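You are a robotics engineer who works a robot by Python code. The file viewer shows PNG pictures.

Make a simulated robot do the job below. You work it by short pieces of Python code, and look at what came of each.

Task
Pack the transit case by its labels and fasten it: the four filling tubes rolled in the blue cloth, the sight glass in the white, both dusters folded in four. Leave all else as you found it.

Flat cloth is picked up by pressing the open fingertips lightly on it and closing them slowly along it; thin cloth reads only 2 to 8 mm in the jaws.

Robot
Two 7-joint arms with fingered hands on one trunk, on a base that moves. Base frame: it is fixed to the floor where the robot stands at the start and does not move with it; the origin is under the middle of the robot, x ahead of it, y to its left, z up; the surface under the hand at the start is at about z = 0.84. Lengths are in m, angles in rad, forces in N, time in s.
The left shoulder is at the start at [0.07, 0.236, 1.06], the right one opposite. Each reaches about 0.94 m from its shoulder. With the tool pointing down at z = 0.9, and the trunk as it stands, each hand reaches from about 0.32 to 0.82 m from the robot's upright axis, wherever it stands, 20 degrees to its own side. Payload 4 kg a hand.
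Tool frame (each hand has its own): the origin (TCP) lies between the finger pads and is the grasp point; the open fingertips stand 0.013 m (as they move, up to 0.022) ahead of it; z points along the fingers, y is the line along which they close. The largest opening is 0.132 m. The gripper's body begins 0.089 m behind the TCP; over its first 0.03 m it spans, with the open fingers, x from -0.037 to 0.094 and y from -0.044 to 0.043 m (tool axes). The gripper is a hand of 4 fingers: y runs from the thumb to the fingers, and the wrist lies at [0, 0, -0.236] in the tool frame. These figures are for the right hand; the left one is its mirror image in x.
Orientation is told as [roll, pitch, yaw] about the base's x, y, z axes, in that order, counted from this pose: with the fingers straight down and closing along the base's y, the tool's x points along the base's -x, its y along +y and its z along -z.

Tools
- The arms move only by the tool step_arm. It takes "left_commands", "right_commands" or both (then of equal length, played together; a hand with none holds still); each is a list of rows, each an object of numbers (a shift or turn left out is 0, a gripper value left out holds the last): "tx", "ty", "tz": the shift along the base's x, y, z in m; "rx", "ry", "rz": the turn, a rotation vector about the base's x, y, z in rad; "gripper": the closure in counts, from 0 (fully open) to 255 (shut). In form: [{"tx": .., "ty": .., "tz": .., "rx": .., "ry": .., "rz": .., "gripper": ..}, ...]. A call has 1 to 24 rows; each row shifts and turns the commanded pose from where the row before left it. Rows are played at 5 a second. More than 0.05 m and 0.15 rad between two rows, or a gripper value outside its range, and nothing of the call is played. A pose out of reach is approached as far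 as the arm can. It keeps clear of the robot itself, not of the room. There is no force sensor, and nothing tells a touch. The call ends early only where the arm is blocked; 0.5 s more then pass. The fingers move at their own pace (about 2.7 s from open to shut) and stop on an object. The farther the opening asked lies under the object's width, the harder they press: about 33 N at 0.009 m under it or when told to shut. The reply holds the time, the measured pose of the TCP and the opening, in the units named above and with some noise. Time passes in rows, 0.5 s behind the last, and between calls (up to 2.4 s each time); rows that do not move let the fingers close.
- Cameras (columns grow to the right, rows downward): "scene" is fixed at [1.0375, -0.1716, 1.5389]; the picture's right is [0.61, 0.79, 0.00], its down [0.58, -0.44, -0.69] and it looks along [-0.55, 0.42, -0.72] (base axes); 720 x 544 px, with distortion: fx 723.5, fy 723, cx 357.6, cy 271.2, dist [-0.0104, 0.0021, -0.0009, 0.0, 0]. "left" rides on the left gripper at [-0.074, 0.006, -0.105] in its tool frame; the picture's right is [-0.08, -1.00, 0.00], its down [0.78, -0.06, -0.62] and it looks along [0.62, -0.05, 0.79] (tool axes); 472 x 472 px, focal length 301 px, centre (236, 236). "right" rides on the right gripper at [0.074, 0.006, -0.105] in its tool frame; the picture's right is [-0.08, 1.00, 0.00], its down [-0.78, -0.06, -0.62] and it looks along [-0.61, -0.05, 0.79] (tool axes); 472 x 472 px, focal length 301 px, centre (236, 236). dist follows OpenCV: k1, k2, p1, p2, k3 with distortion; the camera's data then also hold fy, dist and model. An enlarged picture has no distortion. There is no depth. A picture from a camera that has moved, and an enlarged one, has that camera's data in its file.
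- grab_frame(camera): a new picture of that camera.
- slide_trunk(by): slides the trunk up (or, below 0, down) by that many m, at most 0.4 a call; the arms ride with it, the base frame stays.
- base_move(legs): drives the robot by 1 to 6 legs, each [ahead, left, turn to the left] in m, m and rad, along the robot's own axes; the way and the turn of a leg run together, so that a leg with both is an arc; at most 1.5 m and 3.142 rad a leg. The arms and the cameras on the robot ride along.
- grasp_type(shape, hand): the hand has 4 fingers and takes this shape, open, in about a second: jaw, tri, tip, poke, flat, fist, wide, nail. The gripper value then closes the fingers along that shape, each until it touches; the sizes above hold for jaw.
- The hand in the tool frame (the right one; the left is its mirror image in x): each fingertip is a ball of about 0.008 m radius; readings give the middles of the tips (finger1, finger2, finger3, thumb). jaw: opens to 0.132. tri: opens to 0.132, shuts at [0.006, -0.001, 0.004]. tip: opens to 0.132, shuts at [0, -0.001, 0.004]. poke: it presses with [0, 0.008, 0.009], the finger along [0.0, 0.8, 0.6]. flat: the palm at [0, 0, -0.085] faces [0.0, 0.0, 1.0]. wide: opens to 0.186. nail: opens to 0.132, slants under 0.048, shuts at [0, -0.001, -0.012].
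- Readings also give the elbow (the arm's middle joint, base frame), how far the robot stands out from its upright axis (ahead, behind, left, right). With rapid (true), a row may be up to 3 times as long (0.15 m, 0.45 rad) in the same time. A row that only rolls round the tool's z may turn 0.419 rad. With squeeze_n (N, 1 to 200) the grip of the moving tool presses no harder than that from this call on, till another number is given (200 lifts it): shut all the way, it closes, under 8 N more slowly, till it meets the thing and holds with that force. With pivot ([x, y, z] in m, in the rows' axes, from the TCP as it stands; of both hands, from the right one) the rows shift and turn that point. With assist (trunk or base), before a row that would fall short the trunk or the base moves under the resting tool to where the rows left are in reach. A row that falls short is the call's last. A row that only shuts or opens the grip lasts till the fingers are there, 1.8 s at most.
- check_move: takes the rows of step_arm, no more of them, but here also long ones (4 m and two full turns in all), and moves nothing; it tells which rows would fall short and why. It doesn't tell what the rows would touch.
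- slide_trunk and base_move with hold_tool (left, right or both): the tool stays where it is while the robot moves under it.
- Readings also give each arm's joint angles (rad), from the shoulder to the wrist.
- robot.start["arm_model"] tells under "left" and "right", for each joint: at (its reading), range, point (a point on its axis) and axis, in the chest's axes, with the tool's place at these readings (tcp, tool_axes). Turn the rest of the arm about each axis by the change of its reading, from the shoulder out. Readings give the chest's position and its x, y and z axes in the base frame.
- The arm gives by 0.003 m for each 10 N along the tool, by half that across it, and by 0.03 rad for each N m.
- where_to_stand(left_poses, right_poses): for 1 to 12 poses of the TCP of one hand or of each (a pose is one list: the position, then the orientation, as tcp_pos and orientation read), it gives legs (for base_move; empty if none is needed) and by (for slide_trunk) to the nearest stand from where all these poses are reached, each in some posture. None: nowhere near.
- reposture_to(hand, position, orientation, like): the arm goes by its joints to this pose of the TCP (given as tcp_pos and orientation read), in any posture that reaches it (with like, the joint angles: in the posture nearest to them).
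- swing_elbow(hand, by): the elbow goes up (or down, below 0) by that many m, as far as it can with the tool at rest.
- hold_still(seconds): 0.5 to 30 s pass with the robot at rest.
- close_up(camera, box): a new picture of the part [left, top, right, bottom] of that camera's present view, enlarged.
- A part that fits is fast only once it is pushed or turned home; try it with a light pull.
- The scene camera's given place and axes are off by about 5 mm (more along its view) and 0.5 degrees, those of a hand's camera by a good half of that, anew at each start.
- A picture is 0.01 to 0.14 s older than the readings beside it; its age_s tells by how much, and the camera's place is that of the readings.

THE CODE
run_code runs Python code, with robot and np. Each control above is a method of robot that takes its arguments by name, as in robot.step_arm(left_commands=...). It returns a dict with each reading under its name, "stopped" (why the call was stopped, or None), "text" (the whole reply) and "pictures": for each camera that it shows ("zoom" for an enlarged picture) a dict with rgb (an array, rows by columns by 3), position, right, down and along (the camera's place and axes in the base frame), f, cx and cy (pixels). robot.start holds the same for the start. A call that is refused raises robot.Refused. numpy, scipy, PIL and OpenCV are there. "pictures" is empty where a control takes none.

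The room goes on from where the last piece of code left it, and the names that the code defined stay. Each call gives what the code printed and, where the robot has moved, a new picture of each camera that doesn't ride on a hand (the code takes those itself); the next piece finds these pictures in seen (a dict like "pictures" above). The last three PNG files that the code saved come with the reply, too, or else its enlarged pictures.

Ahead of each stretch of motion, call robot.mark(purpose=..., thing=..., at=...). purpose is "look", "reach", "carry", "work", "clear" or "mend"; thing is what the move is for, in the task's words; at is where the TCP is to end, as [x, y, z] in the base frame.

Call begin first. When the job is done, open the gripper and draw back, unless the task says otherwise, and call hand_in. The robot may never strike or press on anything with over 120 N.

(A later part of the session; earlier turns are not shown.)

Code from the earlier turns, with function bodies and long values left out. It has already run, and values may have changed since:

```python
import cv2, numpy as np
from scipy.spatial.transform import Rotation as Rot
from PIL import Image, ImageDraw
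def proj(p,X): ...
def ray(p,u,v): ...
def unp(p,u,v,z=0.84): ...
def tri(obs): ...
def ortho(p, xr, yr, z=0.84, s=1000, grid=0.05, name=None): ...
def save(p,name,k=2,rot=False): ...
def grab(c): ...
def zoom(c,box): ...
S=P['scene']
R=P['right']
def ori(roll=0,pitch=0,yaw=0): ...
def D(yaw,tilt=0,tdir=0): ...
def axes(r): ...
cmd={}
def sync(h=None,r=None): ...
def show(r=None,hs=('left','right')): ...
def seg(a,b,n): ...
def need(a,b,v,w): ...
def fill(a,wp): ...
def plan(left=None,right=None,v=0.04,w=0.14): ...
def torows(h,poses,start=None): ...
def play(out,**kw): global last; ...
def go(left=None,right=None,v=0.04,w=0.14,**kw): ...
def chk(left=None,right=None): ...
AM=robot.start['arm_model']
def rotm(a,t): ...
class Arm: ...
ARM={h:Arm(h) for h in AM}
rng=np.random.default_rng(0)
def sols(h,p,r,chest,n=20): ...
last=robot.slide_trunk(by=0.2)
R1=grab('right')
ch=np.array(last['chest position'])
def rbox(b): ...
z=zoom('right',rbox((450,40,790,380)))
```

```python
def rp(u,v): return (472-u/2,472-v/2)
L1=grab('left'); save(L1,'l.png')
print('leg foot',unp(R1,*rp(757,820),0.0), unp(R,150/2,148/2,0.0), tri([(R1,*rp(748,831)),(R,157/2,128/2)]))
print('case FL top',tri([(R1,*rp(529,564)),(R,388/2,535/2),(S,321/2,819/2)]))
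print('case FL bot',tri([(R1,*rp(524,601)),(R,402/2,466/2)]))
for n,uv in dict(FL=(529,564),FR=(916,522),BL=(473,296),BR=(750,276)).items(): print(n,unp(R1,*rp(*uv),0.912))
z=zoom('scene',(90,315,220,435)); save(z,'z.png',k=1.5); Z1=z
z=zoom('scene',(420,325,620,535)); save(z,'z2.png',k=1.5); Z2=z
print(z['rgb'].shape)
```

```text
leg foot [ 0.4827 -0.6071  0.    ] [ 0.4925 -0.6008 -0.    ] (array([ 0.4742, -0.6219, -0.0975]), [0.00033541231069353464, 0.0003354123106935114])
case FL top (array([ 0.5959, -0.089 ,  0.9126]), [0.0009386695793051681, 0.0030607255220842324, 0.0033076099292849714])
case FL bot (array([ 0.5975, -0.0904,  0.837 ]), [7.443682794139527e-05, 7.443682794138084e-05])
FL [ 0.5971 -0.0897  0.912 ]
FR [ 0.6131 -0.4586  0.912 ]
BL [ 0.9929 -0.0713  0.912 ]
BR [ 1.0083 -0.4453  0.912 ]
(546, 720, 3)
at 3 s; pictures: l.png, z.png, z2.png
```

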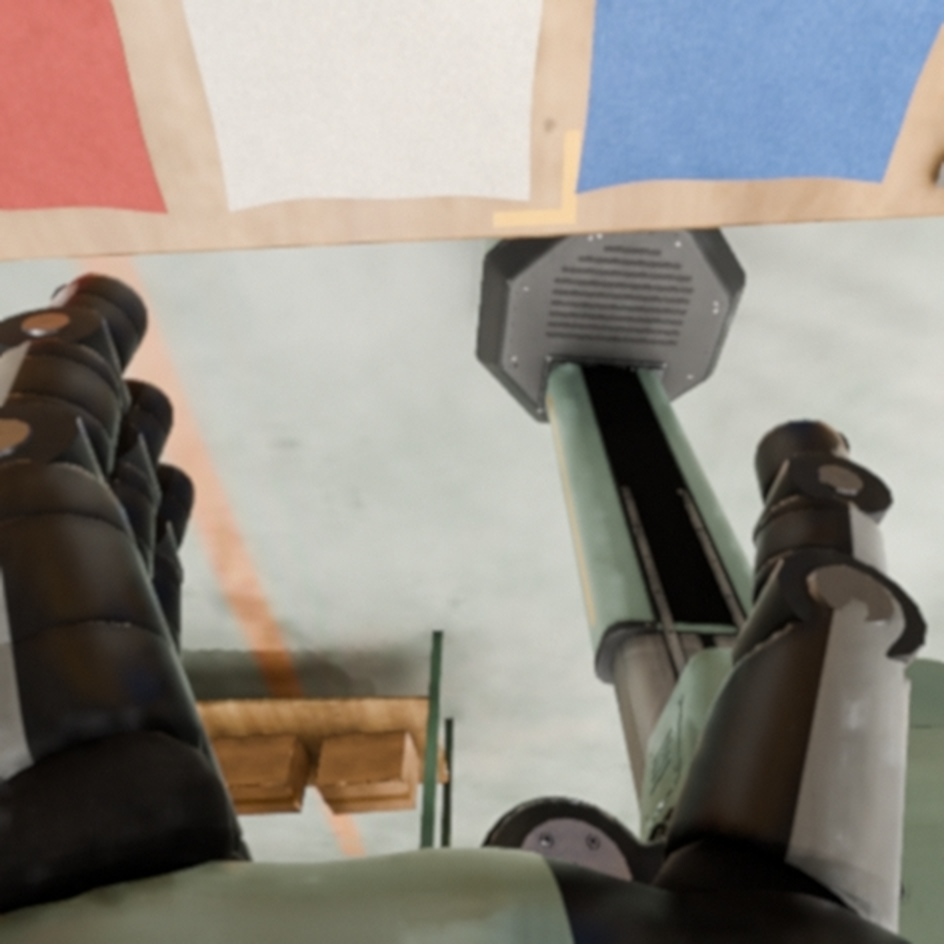

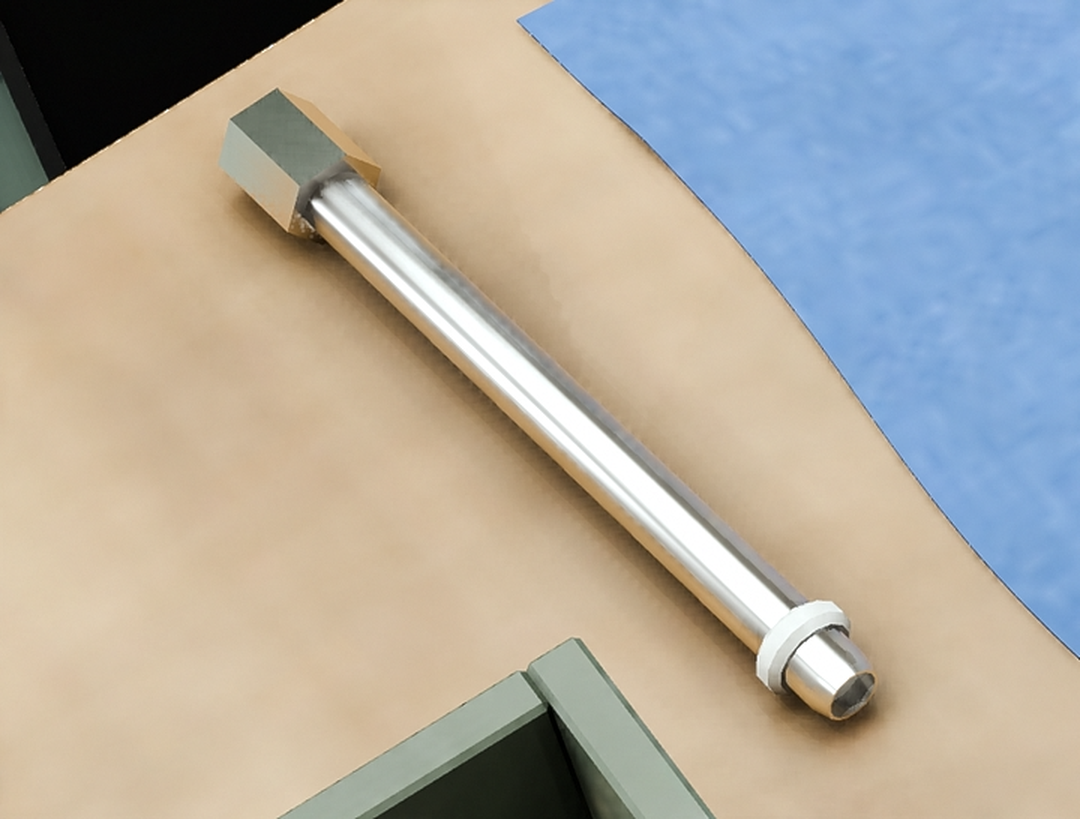

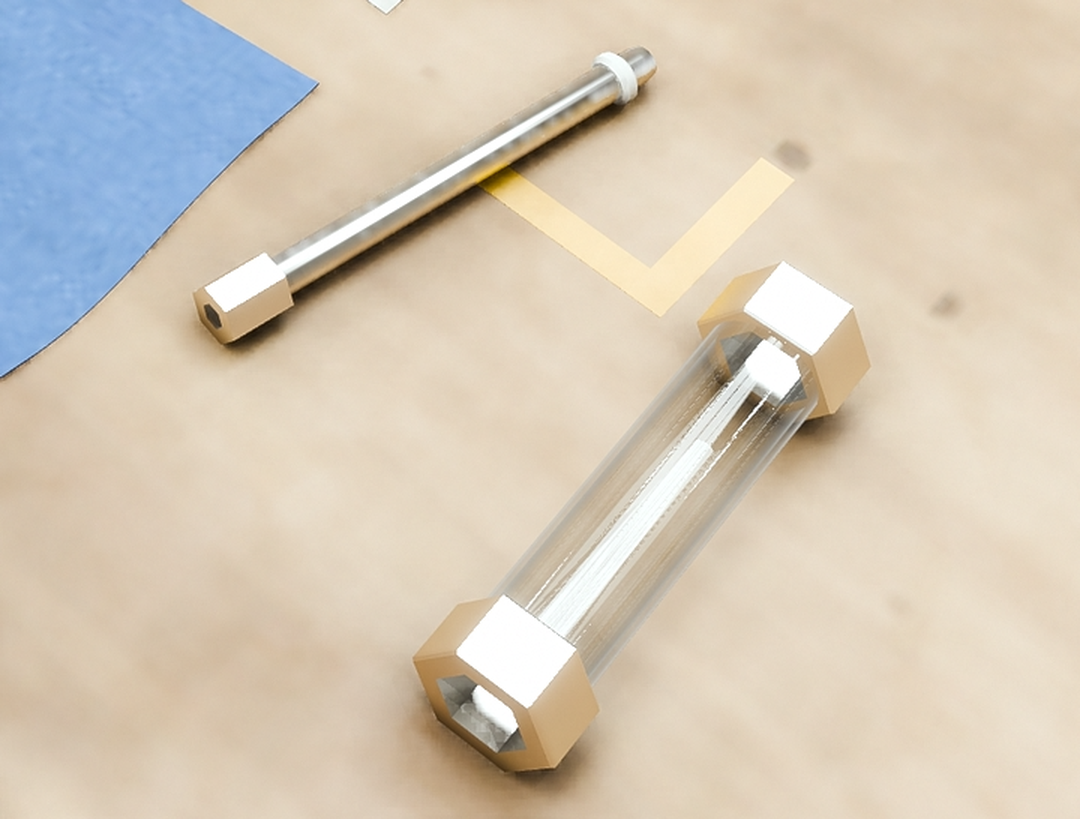

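```python
ZT=0.837
def zz(p,u,v,z,k=1.5): return unp(p,u/k,v/k,z)
print('T1',zz(Z1,255,130,ZT+.008),zz(Z1,853,697,ZT+.008))
print('T3',zz(Z2,212,314,ZT+.008),zz(Z2,650,60,ZT+.008))
print('SG',zz(Z2,484,712,ZT+.02), 'top face',[zz(Z2,u,v,ZT+.040) for u,v in((456,655),(529,709),(578,647),(504,595),(744,309),(812,358),(853,306),(783,261))])
d=np.linalg.norm(zz(Z1,560,430,ZT+.008)-Z1['position']); print('px per mm',Z1['f']*1.5/d/1000)
Zr=zoom('right',rbox((380,560,680,860))); ortho(Zr,(0.39,0.62),(-0.14,0.02),z=ZT+.008,s=3500,grid=0.02,name='a.png')
Zr2=zoom('right',rbox((220,300,480,560))); ortho(Zr2,(0.70,1.0),(-0.05,0.25),z=ZT+.008,s=3000,grid=0.02,name='b.png')
ortho(Z2,(0.70,0.92),(0.12,0.38),z=ZT+.008,s=3500,grid=0.02,name='c.png');
```

```text
T1 [ 0.4155 -0.0732  0.845 ] [ 0.5853 -0.0453  0.845 ]
T3 [0.7325 0.1723 0.845 ] [0.7459 0.3432 0.845 ]
SG [0.8693 0.1421 0.857 ] top face [array([0.8593, 0.1382, 0.877 ]), array([0.8805, 0.1424, 0.877 ]), array([0.8764, 0.1642, 0.877 ]), array([0.855 , 0.1596, 0.877 ]), array([0.8348, 0.2745, 0.877 ]), array([0.8566, 0.2772, 0.877 ]), array([0.8524, 0.2993, 0.877 ]), array([0.8308, 0.2954, 0.877 ])]
px per mm 5.588329638267755
at 3 s; pictures: a.png, b.png, c.png
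```

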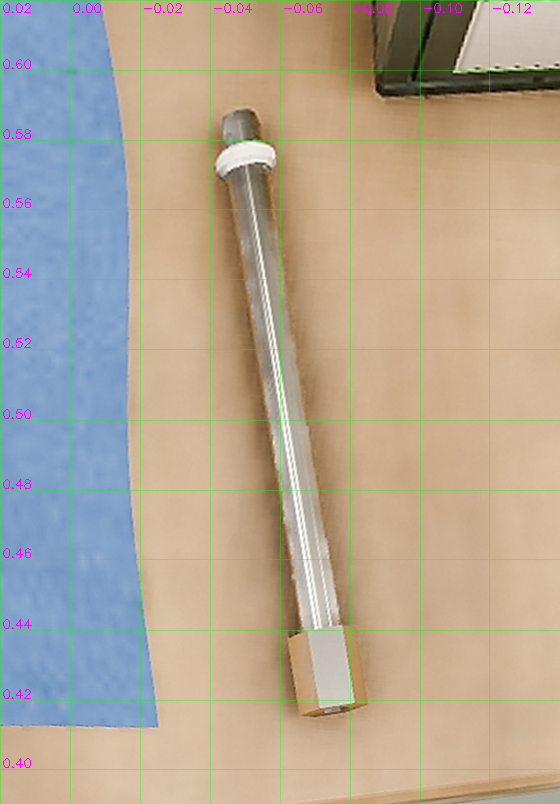

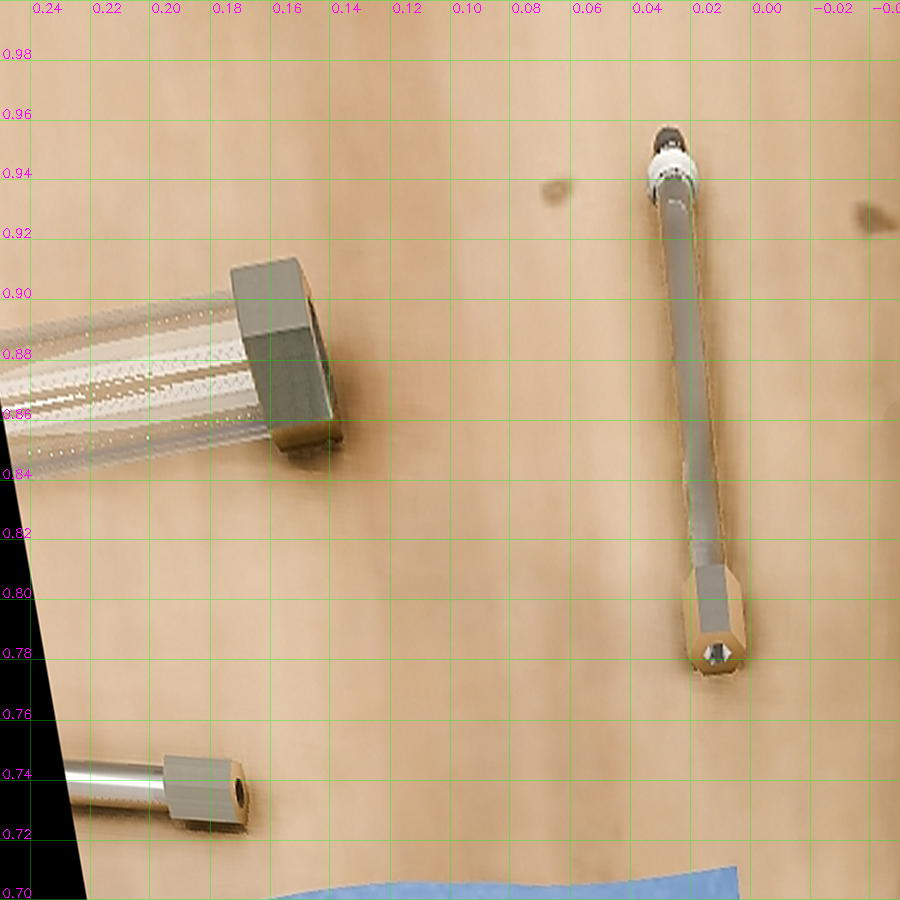

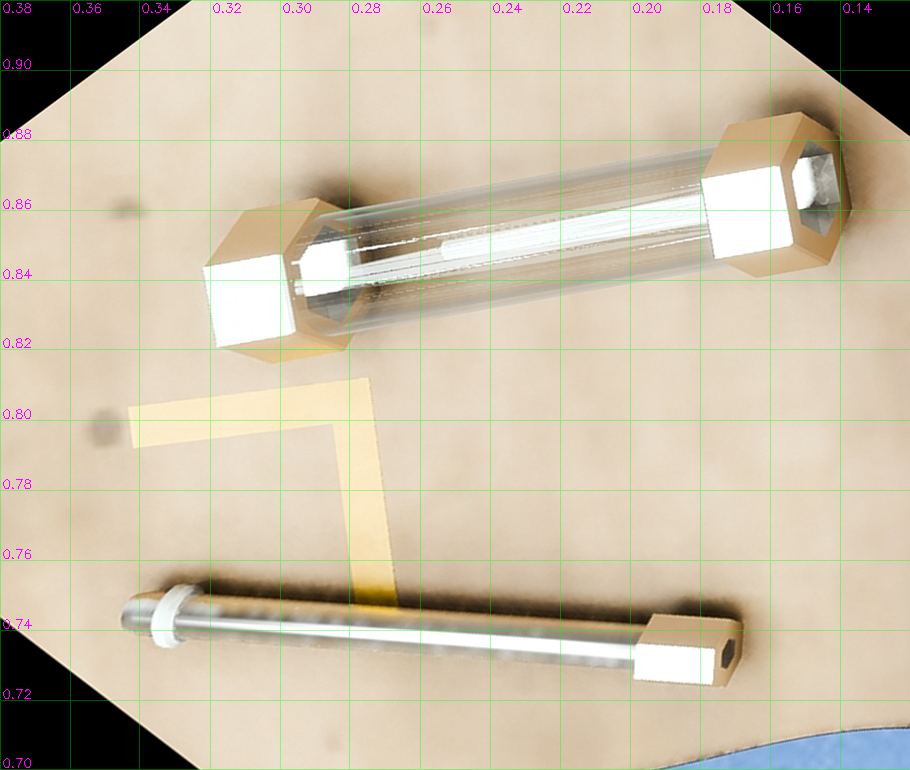

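```python
QN=np.array([1.7,0.4,-2.0,1.5,-1.15,0.1,-0.4])
def best(h,p,r,ch,q=None):
    A=ARM[h]; q=QN.copy() if q is None else q
    q,e=A.ik(np.array(p)-ch,axes(r),q,it=40,center=0.3)
    return q,(A.margin(q).min() if e<2e-3 else -e)
for zc in (1.26,):
  for name,r_,z in (('yaw95',D(95),0.85),('yaw95 z1.0',D(95),1.0),('yaw5',D(5),0.85),('yaw95 lean fwd 25',D(95,25,0),0.85),('yaw95 lean back 40',D(95,40,180),0.85)):
    print(zc,name)
    ys=np.arange(0.2,-0.61,-0.1); print('      ',' '.join('%5.2f'%y for y in ys))
    for x in np.arange(0.85,0.2,-0.1):
        print('%5.2f '%x,' '.join('%5.2f'%best('right',[x,y,z],r_,np.array([0,0,zc]))[1] for y in ys))
```

```text
1.26 yaw95
        0.20  0.10  0.00 -0.10 -0.20 -0.30 -0.40 -0.50 -0.60
 0.85  -0.28 -0.25 -0.20 -0.16 -0.15 -0.16 -0.14 -0.18 -0.22
 0.75  -0.13 -0.08 -0.07 -0.06 -0.05 -0.04 -0.06 -0.09 -0.13
 0.65  -0.08 -0.02  0.17  0.23  0.24  0.23  0.22  0.24 -0.04
 0.55  -0.05  0.17  0.27  0.28  0.26  0.24  0.22  0.22  0.22
 0.45  -0.00  0.27  0.30  0.29  0.25  0.21  0.19  0.19  0.20
 0.35   0.00  0.24  0.32  0.28  0.21  0.17  0.17  0.20  0.21
 0.25  -0.01  0.13  0.25  0.04 -0.02 -0.01  0.09  0.32  0.34
1.26 yaw95 z1.0
        0.20  0.10  0.00 -0.10 -0.20 -0.30 -0.40 -0.50 -0.60
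 0.85  -0.17 -0.17 -0.17 -0.15 -0.17 -0.18 -0.14 -0.20 -0.24
 0.75  -0.12 -0.07 -0.07 -0.05 -0.04 -0.04 -0.06 -0.10 -0.15
 0.65  -0.07 -0.01  0.22  0.20  0.18  0.14  0.10  0.10 -0.05
 0.55  -0.03  0.18  0.28  0.25  0.21  0.14  0.08  0.03  0.00
 0.45   0.00  0.29  0.32  0.28  0.20  0.09  0.00  0.00  0.00
 0.35   0.02  0.29  0.33  0.14  0.04  0.02 -0.01 -0.06 -0.07
 0.25  -0.01  0.21  0.08 -0.03 -0.07 -0.06 -0.02  0.16  0.37
1.26 yaw5
        0.20  0.10  0.00 -0.10 -0.20 -0.30 -0.40 -0.50 -0.60
 0.85  -0.27 -0.25 -0.19 -0.17 -0.15 -0.15 -0.16 -0.18 -0.22
 0.75  -0.21 -0.13 -0.09 -0.06 -0.04 -0.04 -0.06 -0.09 -0.13
 0.65  -0.08 -0.02  0.17  0.21  0.22  0.21  0.20  0.25 -0.04
 0.55  -0.05  0.17  0.25  0.26  0.25  0.23  0.21  0.20  0.20
 0.45  -0.00  0.26  0.29  0.27  0.24  0.21  0.18  0.18  0.19
 0.35   0.00  0.25  0.30  0.27  0.21  0.17  0.16  0.20  0.22
 0.25  -0.01  0.14  0.25  0.04 -0.02 -0.01  0.09  0.32  0.35
1.26 yaw95 lean fwd 25
        0.20  0.10  0.00 -0.10 -0.20 -0.30 -0.40 -0.50 -0.60
 0.85  -0.14 -0.12 -0.07 -0.03 -0.02 -0.02 -0.03 -0.06 -0.10
 0.75  -0.09 -0.02  0.31  0.46  0.50  0.55  0.59  0.58 -0.01
 0.65  -0.00  0.24  0.34  0.39  0.44  0.51  0.58  0.62  0.65
 0.55   0.01  0.23  0.28  0.31  0.37  0.48  0.59  0.66  0.69
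 0.45   0.00  0.19  0.24  0.24  0.25  0.25  0.35  0.54  0.77
 0.35  -0.03  0.01  0.18  0.09 -0.00  0.00  0.12  0.32  0.60
 0.25  -0.07 -0.04 -0.02 -0.02 -0.06 -0.05 -0.01  0.20  0.36
1.26 yaw95 lean back 40
        0.20  0.10  0.00 -0.10 -0.20 -0.30 -0.40 -0.50 -0.60
 0.85  -0.34 -0.35 -0.33 -0.32 -0.32 -0.34 -0.36 -0.40 -0.44
 0.75  -0.26 -0.27 -0.26 -0.22 -0.24 -0.27 -0.24 -0.31 -0.38
 0.65  -0.17 -0.16 -0.15 -0.17 -0.20 -0.18 -0.22 -0.31 -0.34
 0.55  -0.12 -0.07 -0.09 -0.08 -0.08 -0.08 -0.06 -0.08 -0.22
 0.45  -0.06 -0.02  0.03  0.13  0.12  0.04 -0.01 -0.03 -0.06
 0.35  -0.05  0.14  0.30  0.26  0.19  0.10  0.01  0.00 -0.02
 0.25  -0.01  0.28  0.35  0.30  0.21  0.10  0.00  0.00 -0.02
at 3 s; pictures: none, as the robot has not moved
```

```python
def G(gap): return float(np.clip(255*(1-gap/0.132),0,255))
def tips(h,r=None):
    r=r or last
    return np.array(r[h+'_tcp_pos'])+np.array(r[h+'_fingertips'])@axes(ori(*r[h+'_orientation'])).T
T1=np.array([0.494,-0.0595])
robot.mark(purpose='reach',thing='filling tube 1',at=[*T1,0.851])
go(right=[([*T1,0.90],D(9),G(0.036))],v=0.045); show(hs=['right']); print(last['right_fingertips'],last['chest position'])
Ra=grab('right'); save(Ra,'r.png',rot=True)
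ortho(Ra,(0.39,0.62),(-0.16,0.04),z=ZT+.009,s=3500,grid=0.02,name='a.png');
```

```text
t 6.0 stopped None
  right [ 0.4931 -0.0596  0.8996] [ 0.2 -0.2  8.9] gap 0.035 err [-0.0009 -0.0001 -0.0004] q [1.948, 0.215, -2.231, 1.813, -0.927, 0.222, 1.396]
[[0.0232, 0.0245, 0.005], [0.0002, 0.023, 0.005], [-0.0227, 0.0243, 0.0043], [0.0002, -0.0252, 0.0027]] [0.0038, 0.0014, 1.2598]
at 6 s; pictures: scene, r.png, a.png
```

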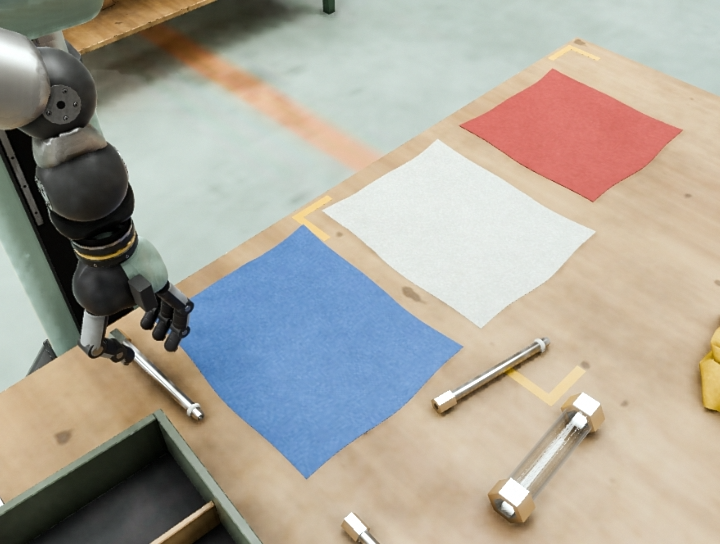

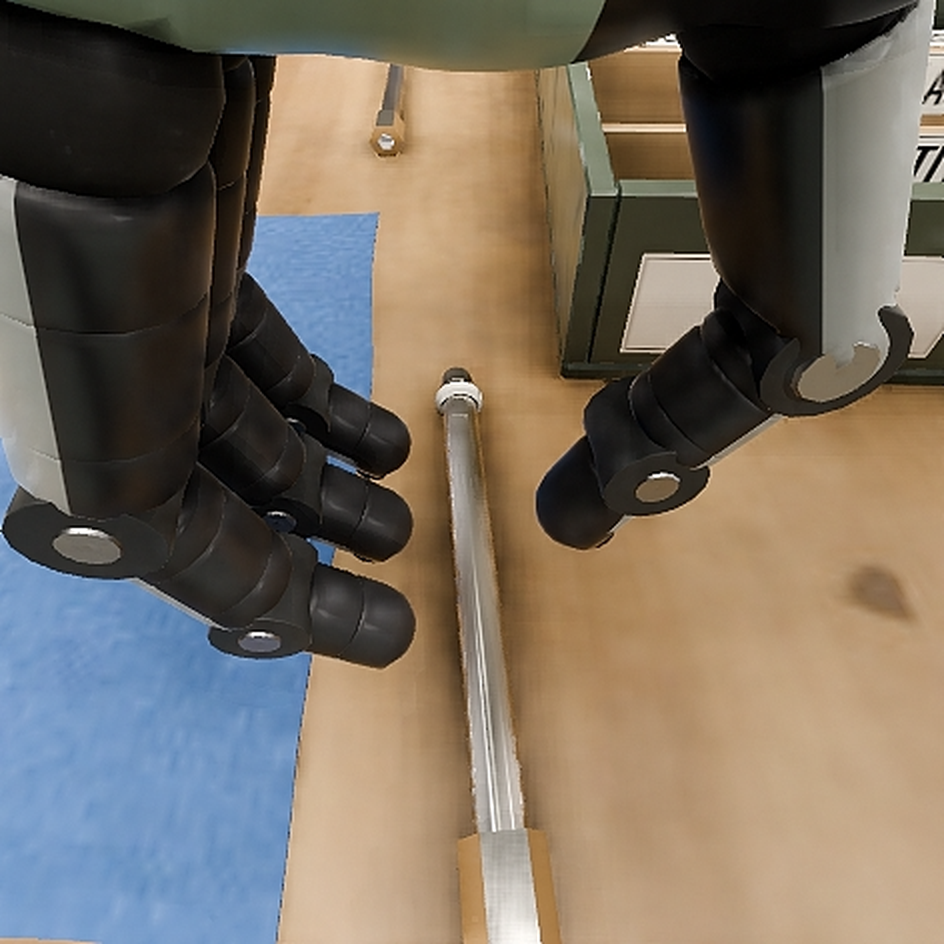

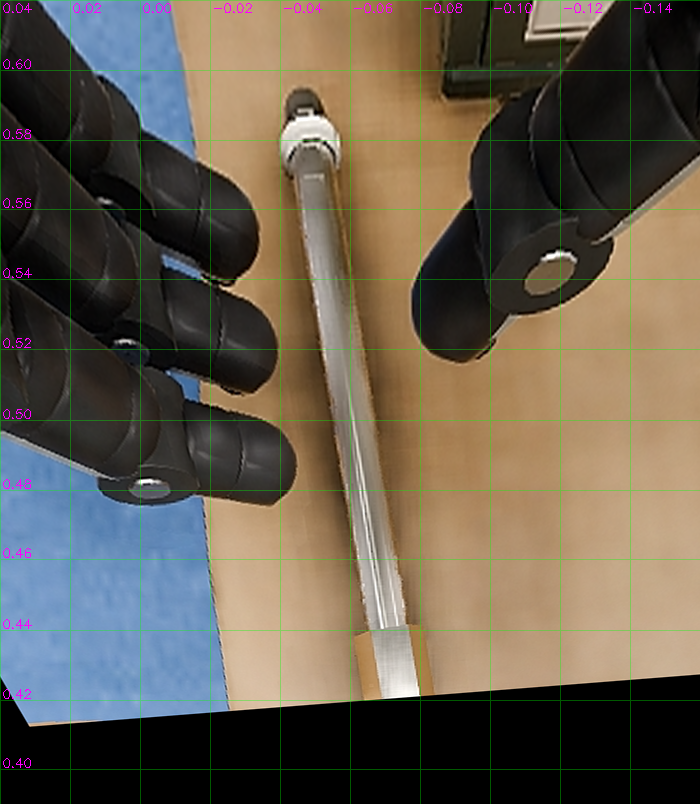

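```python
def mark_pts(p,pts,name,k=2,rot=False,rad=0.008):
    im=Image.fromarray(p['rgb']).resize((int(p['rgb'].shape[1]*k),int(p['rgb'].shape[0]*k)),Image.LANCZOS); d=ImageDraw.Draw(im)
    for X in pts:
        u,v=proj(p,X)*k; r=rad*p['f']*k/((np.array(X)-p['position'])@p['along'])
        d.ellipse([u-r,v-r,u+r,v+r],outline=(255,0,0))
    if rot: im=im.rotate(180)
    im.save(name)
z=zoom('scene',(50,240,220,380)); mark_pts(z,tips('right'),'z.png',k=1.5); Zs=z
mark_pts(Ra,tips('right'),'r.png',rot=True)
print(tri([(Ra,*rp(378,212)),(R1,*rp(425,508)),(R,535/2,569/2)]))
print(tri([(Ra,*rp(560,378)),(R1,*rp(523,601)),(R,402/2,466/2)]))
print('spot',tri([(Ra,*rp(878,592)),(R1,*rp(635,681)),(R,241/2,369/2)]))
```

```text
(array([0.7103, 0.0045, 0.8438]), [0.0011701145023680613, 0.0018572396773683132, 0.002427263616757505])
(array([ 0.5932, -0.0879,  0.8445]), [0.001673984458354762, 0.0009693395599299455, 0.0014593531912414537])
spot (array([ 0.5097, -0.1798,  0.8417]), [0.0014243550852171406, 0.0003389261222226718, 0.0013820999028019752])
at 6 s; pictures: z.png, r.png
```

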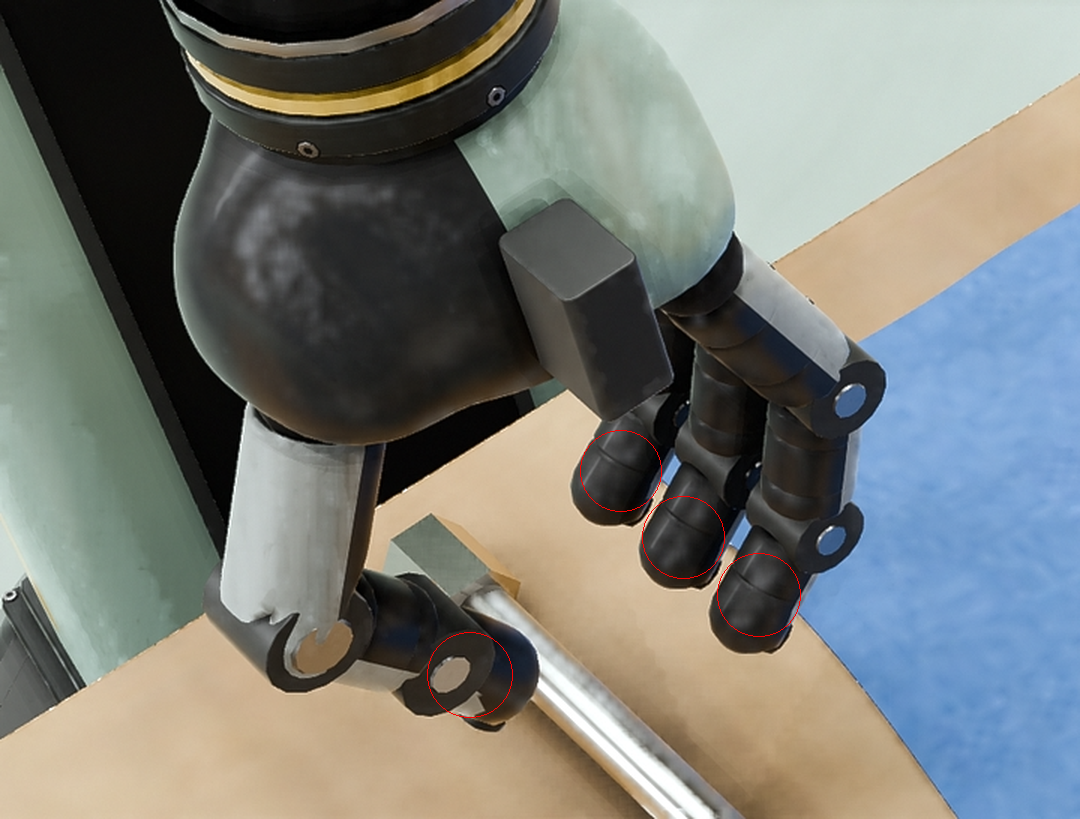

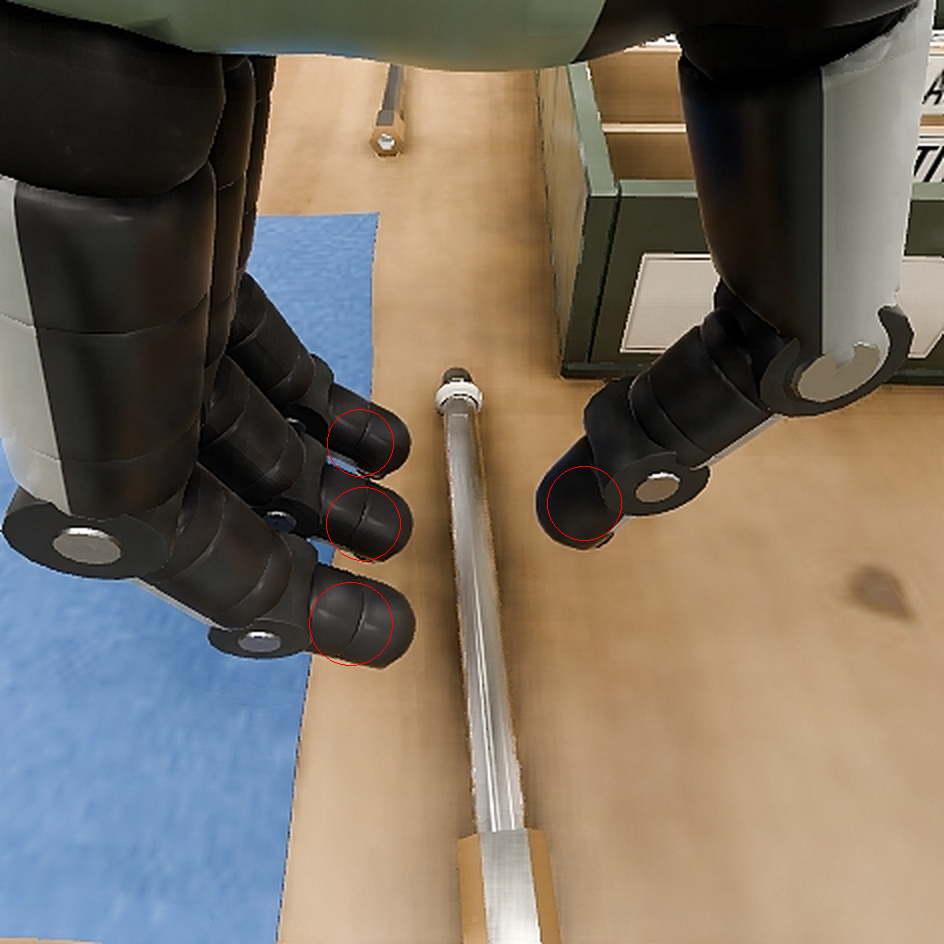

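```python
go(right=[([T1[0],T1[1]-0.001,0.868],),([T1[0],T1[1]-0.001,0.853],)],v=[0.02,0.008]); show(hs=['right']); print(tips('right'))
Rb=grab('right'); save(Rb,'r.png',rot=True)
```

```text
t 7.3 stopped None
  right [ 0.4933 -0.0619  0.8547] [ 0.2 -0.2  8.8] gap 0.0365 err [-0.0007 -0.0014  0.0017] q [1.84, 0.204, -2.246, 1.759, -0.915, 0.145, 1.361]
[[ 0.4671 -0.0395  0.8493]
 [ 0.4891 -0.0365  0.8495]
 [ 0.5117 -0.0326  0.85  ]
 [ 0.4974 -0.0882  0.8519]]
at 7 s; pictures: scene, r.png
```

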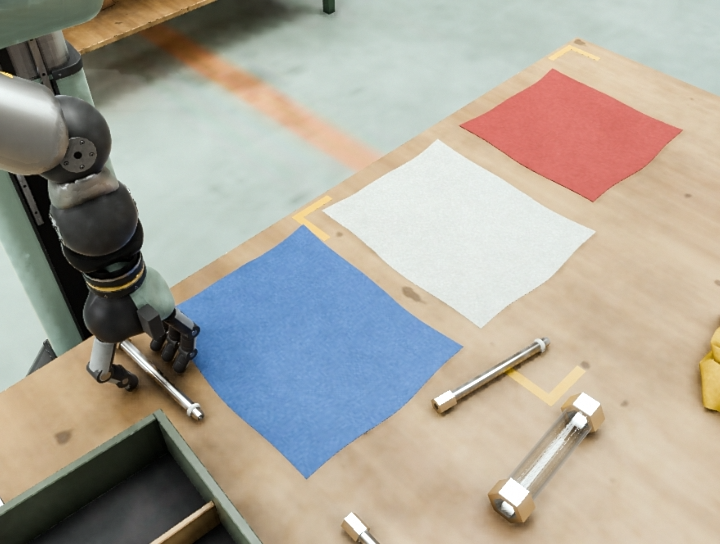

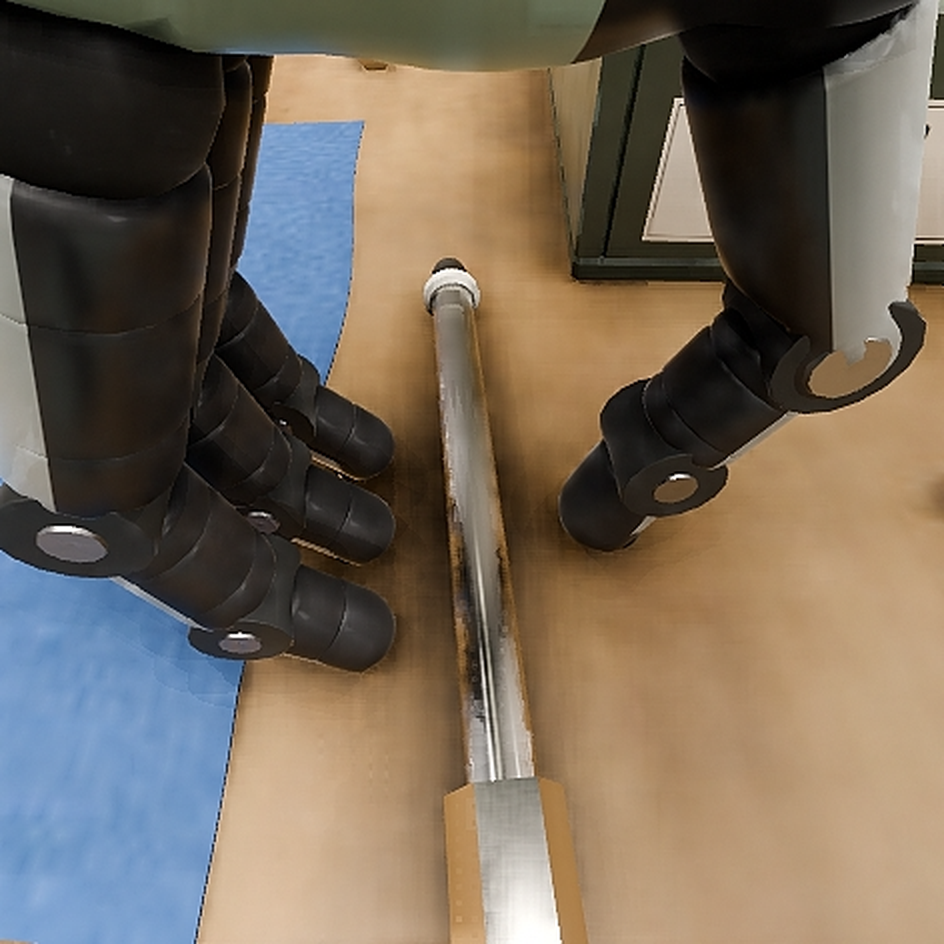

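```python
ZT=0.841
go(right=[([T1[0],T1[1]-0.001,0.8555],None,G(0.03)),(None,None,255)],squeeze_n=12); show(hs=['right']); print(tips('right'))
robot.mark(purpose='carry',thing='filling tube 1',at=[0.635,0.125,0.86])
go(right=[([T1[0],T1[1],0.87],),([T1[0]+0.01,T1[1]+0.02,0.91],D(20))],v=[0.008,0.025]); show(hs=['right']); print(last['right_fingertips'])
Rb=grab('right'); mark_pts(Rb,tips('right'),'r.png',rot=True)
```

```text
t 9.6 stopped None
  right [ 0.4927 -0.0609  0.8573] [ 0.2 -0.2  8.8] gap 0.009 err [-0.0013 -0.0004  0.0018] q [1.845, 0.206, -2.244, 1.763, -0.916, 0.148, 1.361]
[[ 0.4689 -0.0535  0.8522]
 [ 0.4911 -0.0507  0.8533]
 [ 0.5142 -0.0464  0.8526]
 [ 0.4943 -0.073   0.8549]]
t 10.9 stopped None
  right [ 0.5041 -0.0375  0.9104] [ 0.1 -0.1 20.2] gap 0.0 err [0.0001 0.002  0.0004] q [1.943, 0.169, -2.196, 1.742, -0.958, 0.269, 1.189]
[[0.0231, 0.0045, 0.0053], [-0.0001, 0.0062, 0.0065], [-0.0228, 0.0052, 0.0049], [0.0004, -0.0084, 0.0039]]
at 11 s; pictures: scene, r.png
```

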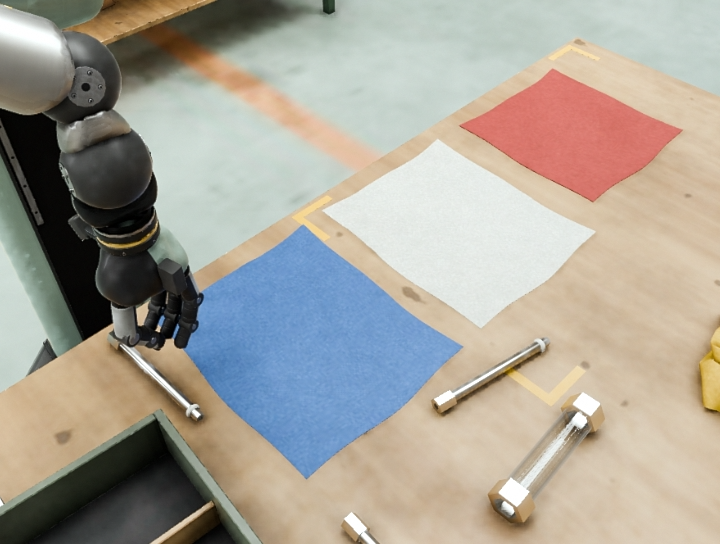

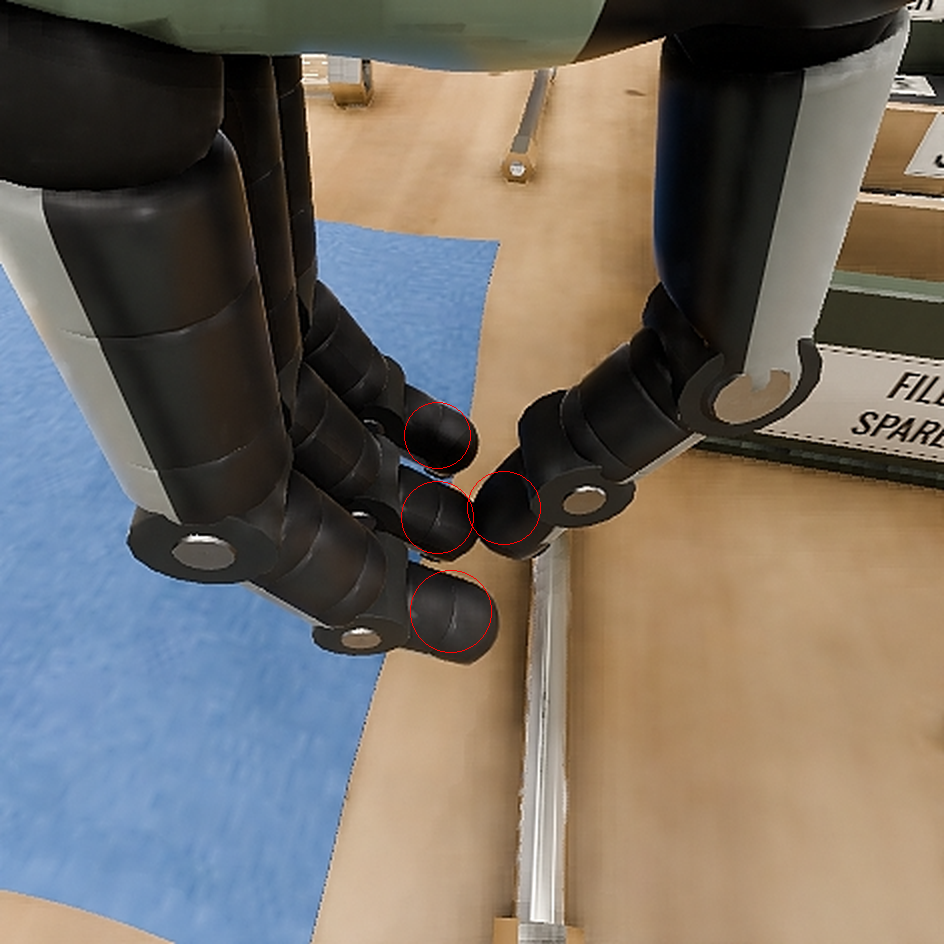

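```python
print([unp(Rb,*rp(u,v),ZT+.009) for u,v in((549,580),(540,900))])
z=zoom('scene',(90,315,220,435)); save(z,'z.png',k=1.5)
ortho(z,(0.39,0.62),(-0.16,0.04),z=ZT+.009,s=3000,grid=0.02,name='a.png');
```

```text
[array([ 0.5231, -0.0577,  0.85  ]), array([ 0.4441, -0.0714,  0.85  ])]
at 11 s; pictures: z.png, a.png
```

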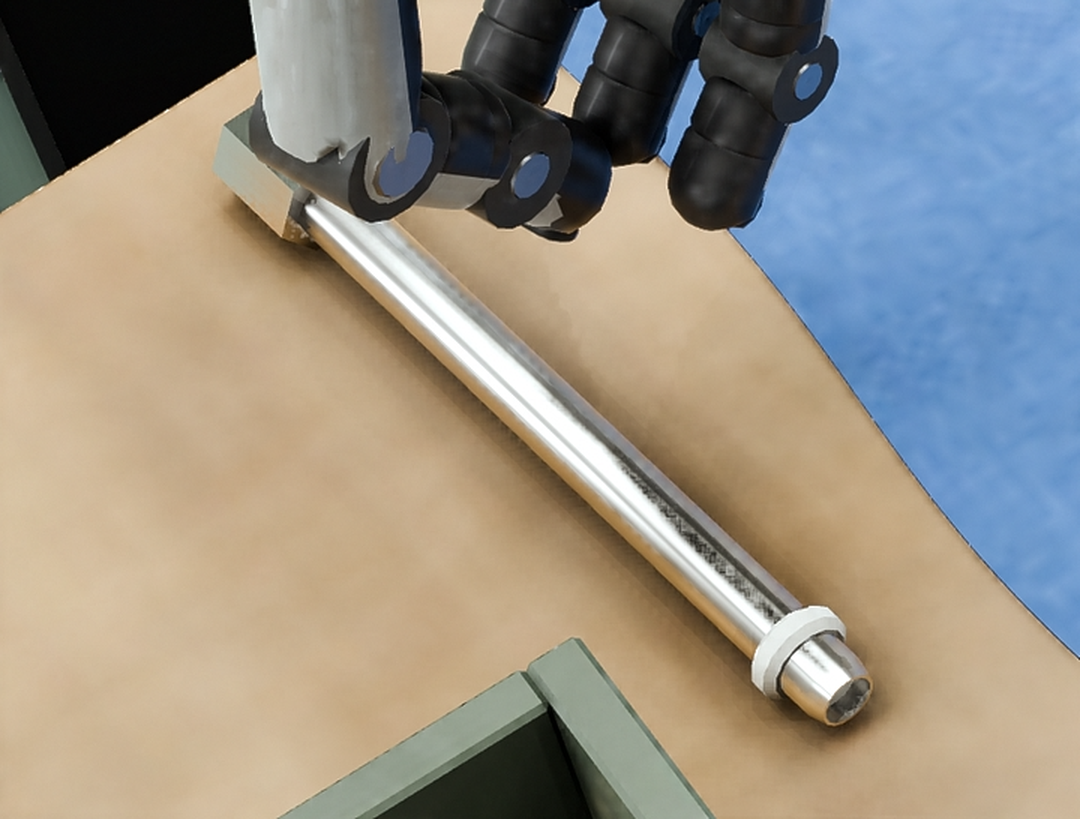

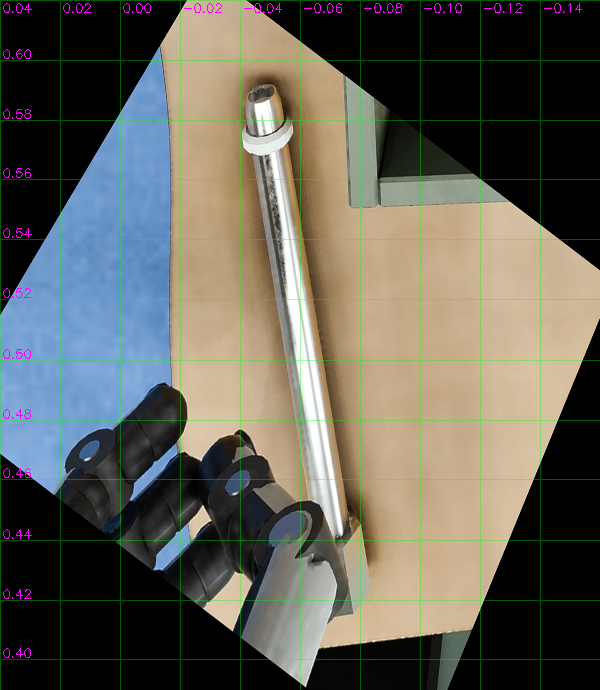

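```python
T1=np.array([0.498,-0.062])
robot.mark(purpose='mend',thing='filling tube 1',at=[*T1,0.842])
last=robot.grasp_type(shape='nail',hand='right'); cmd['right'][2]=0; print(last['right_fingertips'],last['right_finger_gap'])
go(right=[([*T1,0.885],D(9.5),G(0.025)),([*T1,0.872],)],v=[0.006,0.005]); show(hs=['right']); print(last['right_fingertips'])
Rb=grab('right'); mark_pts(Rb,tips('right'),'r.png',rot=True)
z=zoom('scene',(50,270,220,410)); mark_pts(z,tips('right'),'z.png',k=1.5)
```

```text
[[0.023, 0.0966, -0.0067], [0.0008, 0.0692, 0.0073], [-0.0231, 0.0964, -0.006], [0.0, -0.0661, 0.007]] 0.1313
t 14.1 stopped None
  right [ 0.496 -0.064  0.873] [ 0.2 -0.2  9.5] gap 0.0299 err [-0.002 -0.002  0.001] q [1.874, 0.223, -2.229, 1.775, -0.935, 0.173, 1.346]
[[0.022, 0.1013, -0.0107], [0.0008, 0.021, -0.0108], [-0.0232, 0.102, -0.0121], [0.0006, -0.0264, -0.013]]
at 14 s; pictures: scene, r.png, z.png
```

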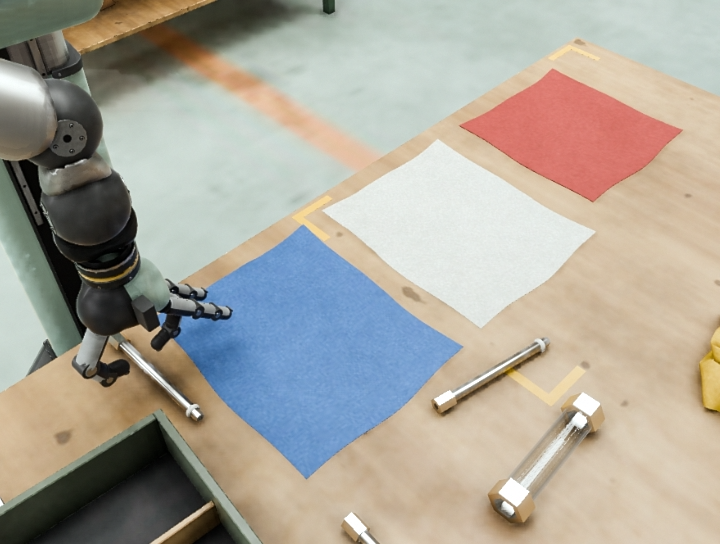

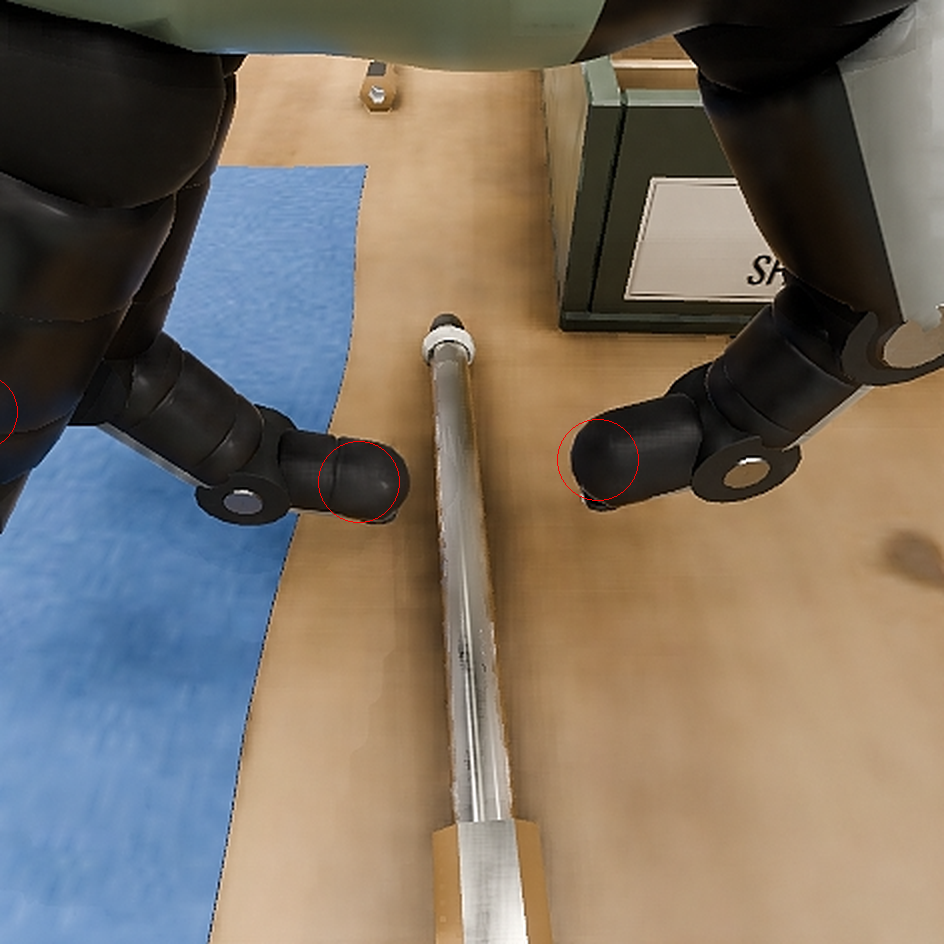

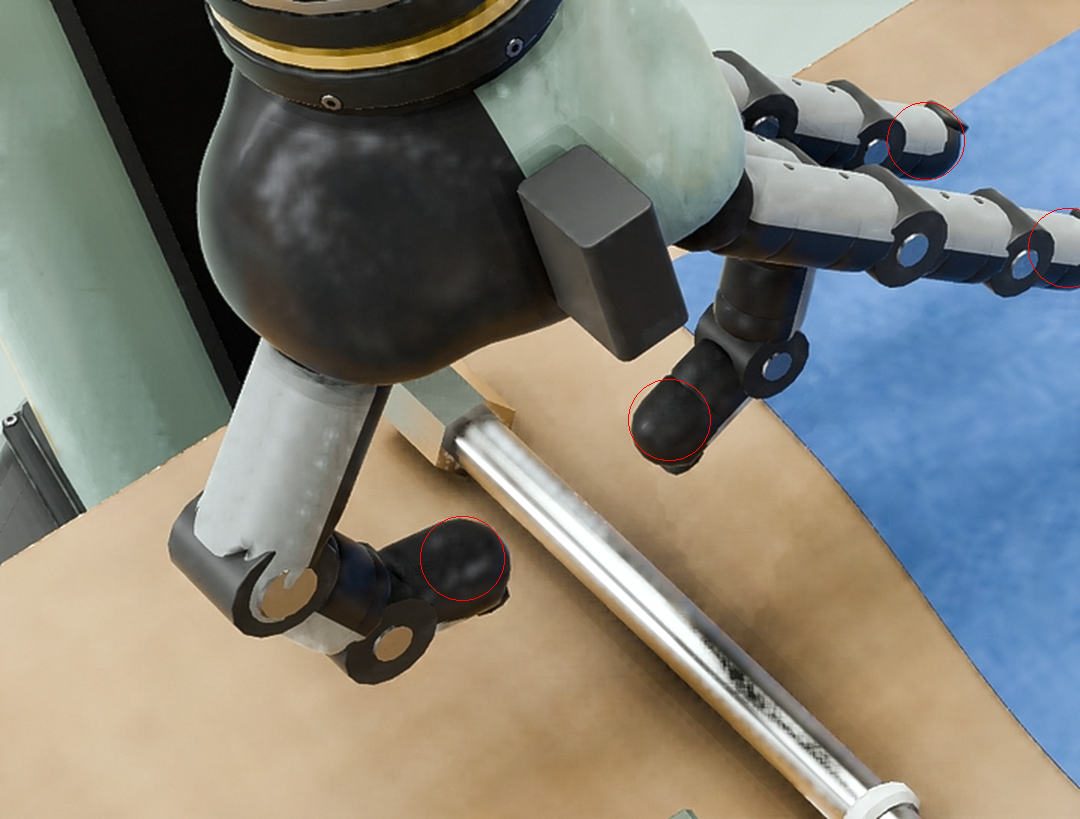

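```python
go(right=[([T1[0]+0.001,T1[1]+0.003,0.848],),([T1[0]+0.001,T1[1]+0.003,0.837],)],v=[0.012,0.006]); show(hs=['right']); print(tips('right'))
Rb=grab('right'); mark_pts(Rb,tips('right'),'r.png',rot=True)
z=zoom('right',(166,166,306,306)); mark_pts(z,tips('right'),'z.png',rot=True)
```

```text
t 15.6 stopped None
  right [ 0.4994 -0.0598  0.8387] [ 0.2 -0.2  9.4] gap 0.0251 err [ 0.0004 -0.0008  0.0017] q [1.796, 0.194, -2.25, 1.712, -0.911, 0.133, 1.323]
[[ 0.4603  0.0353  0.8498]
 [ 0.4959 -0.04    0.8503]
 [ 0.5056  0.0446  0.8512]
 [ 0.5037 -0.0817  0.8506]]
at 16 s; pictures: scene, r.png, z.png
```

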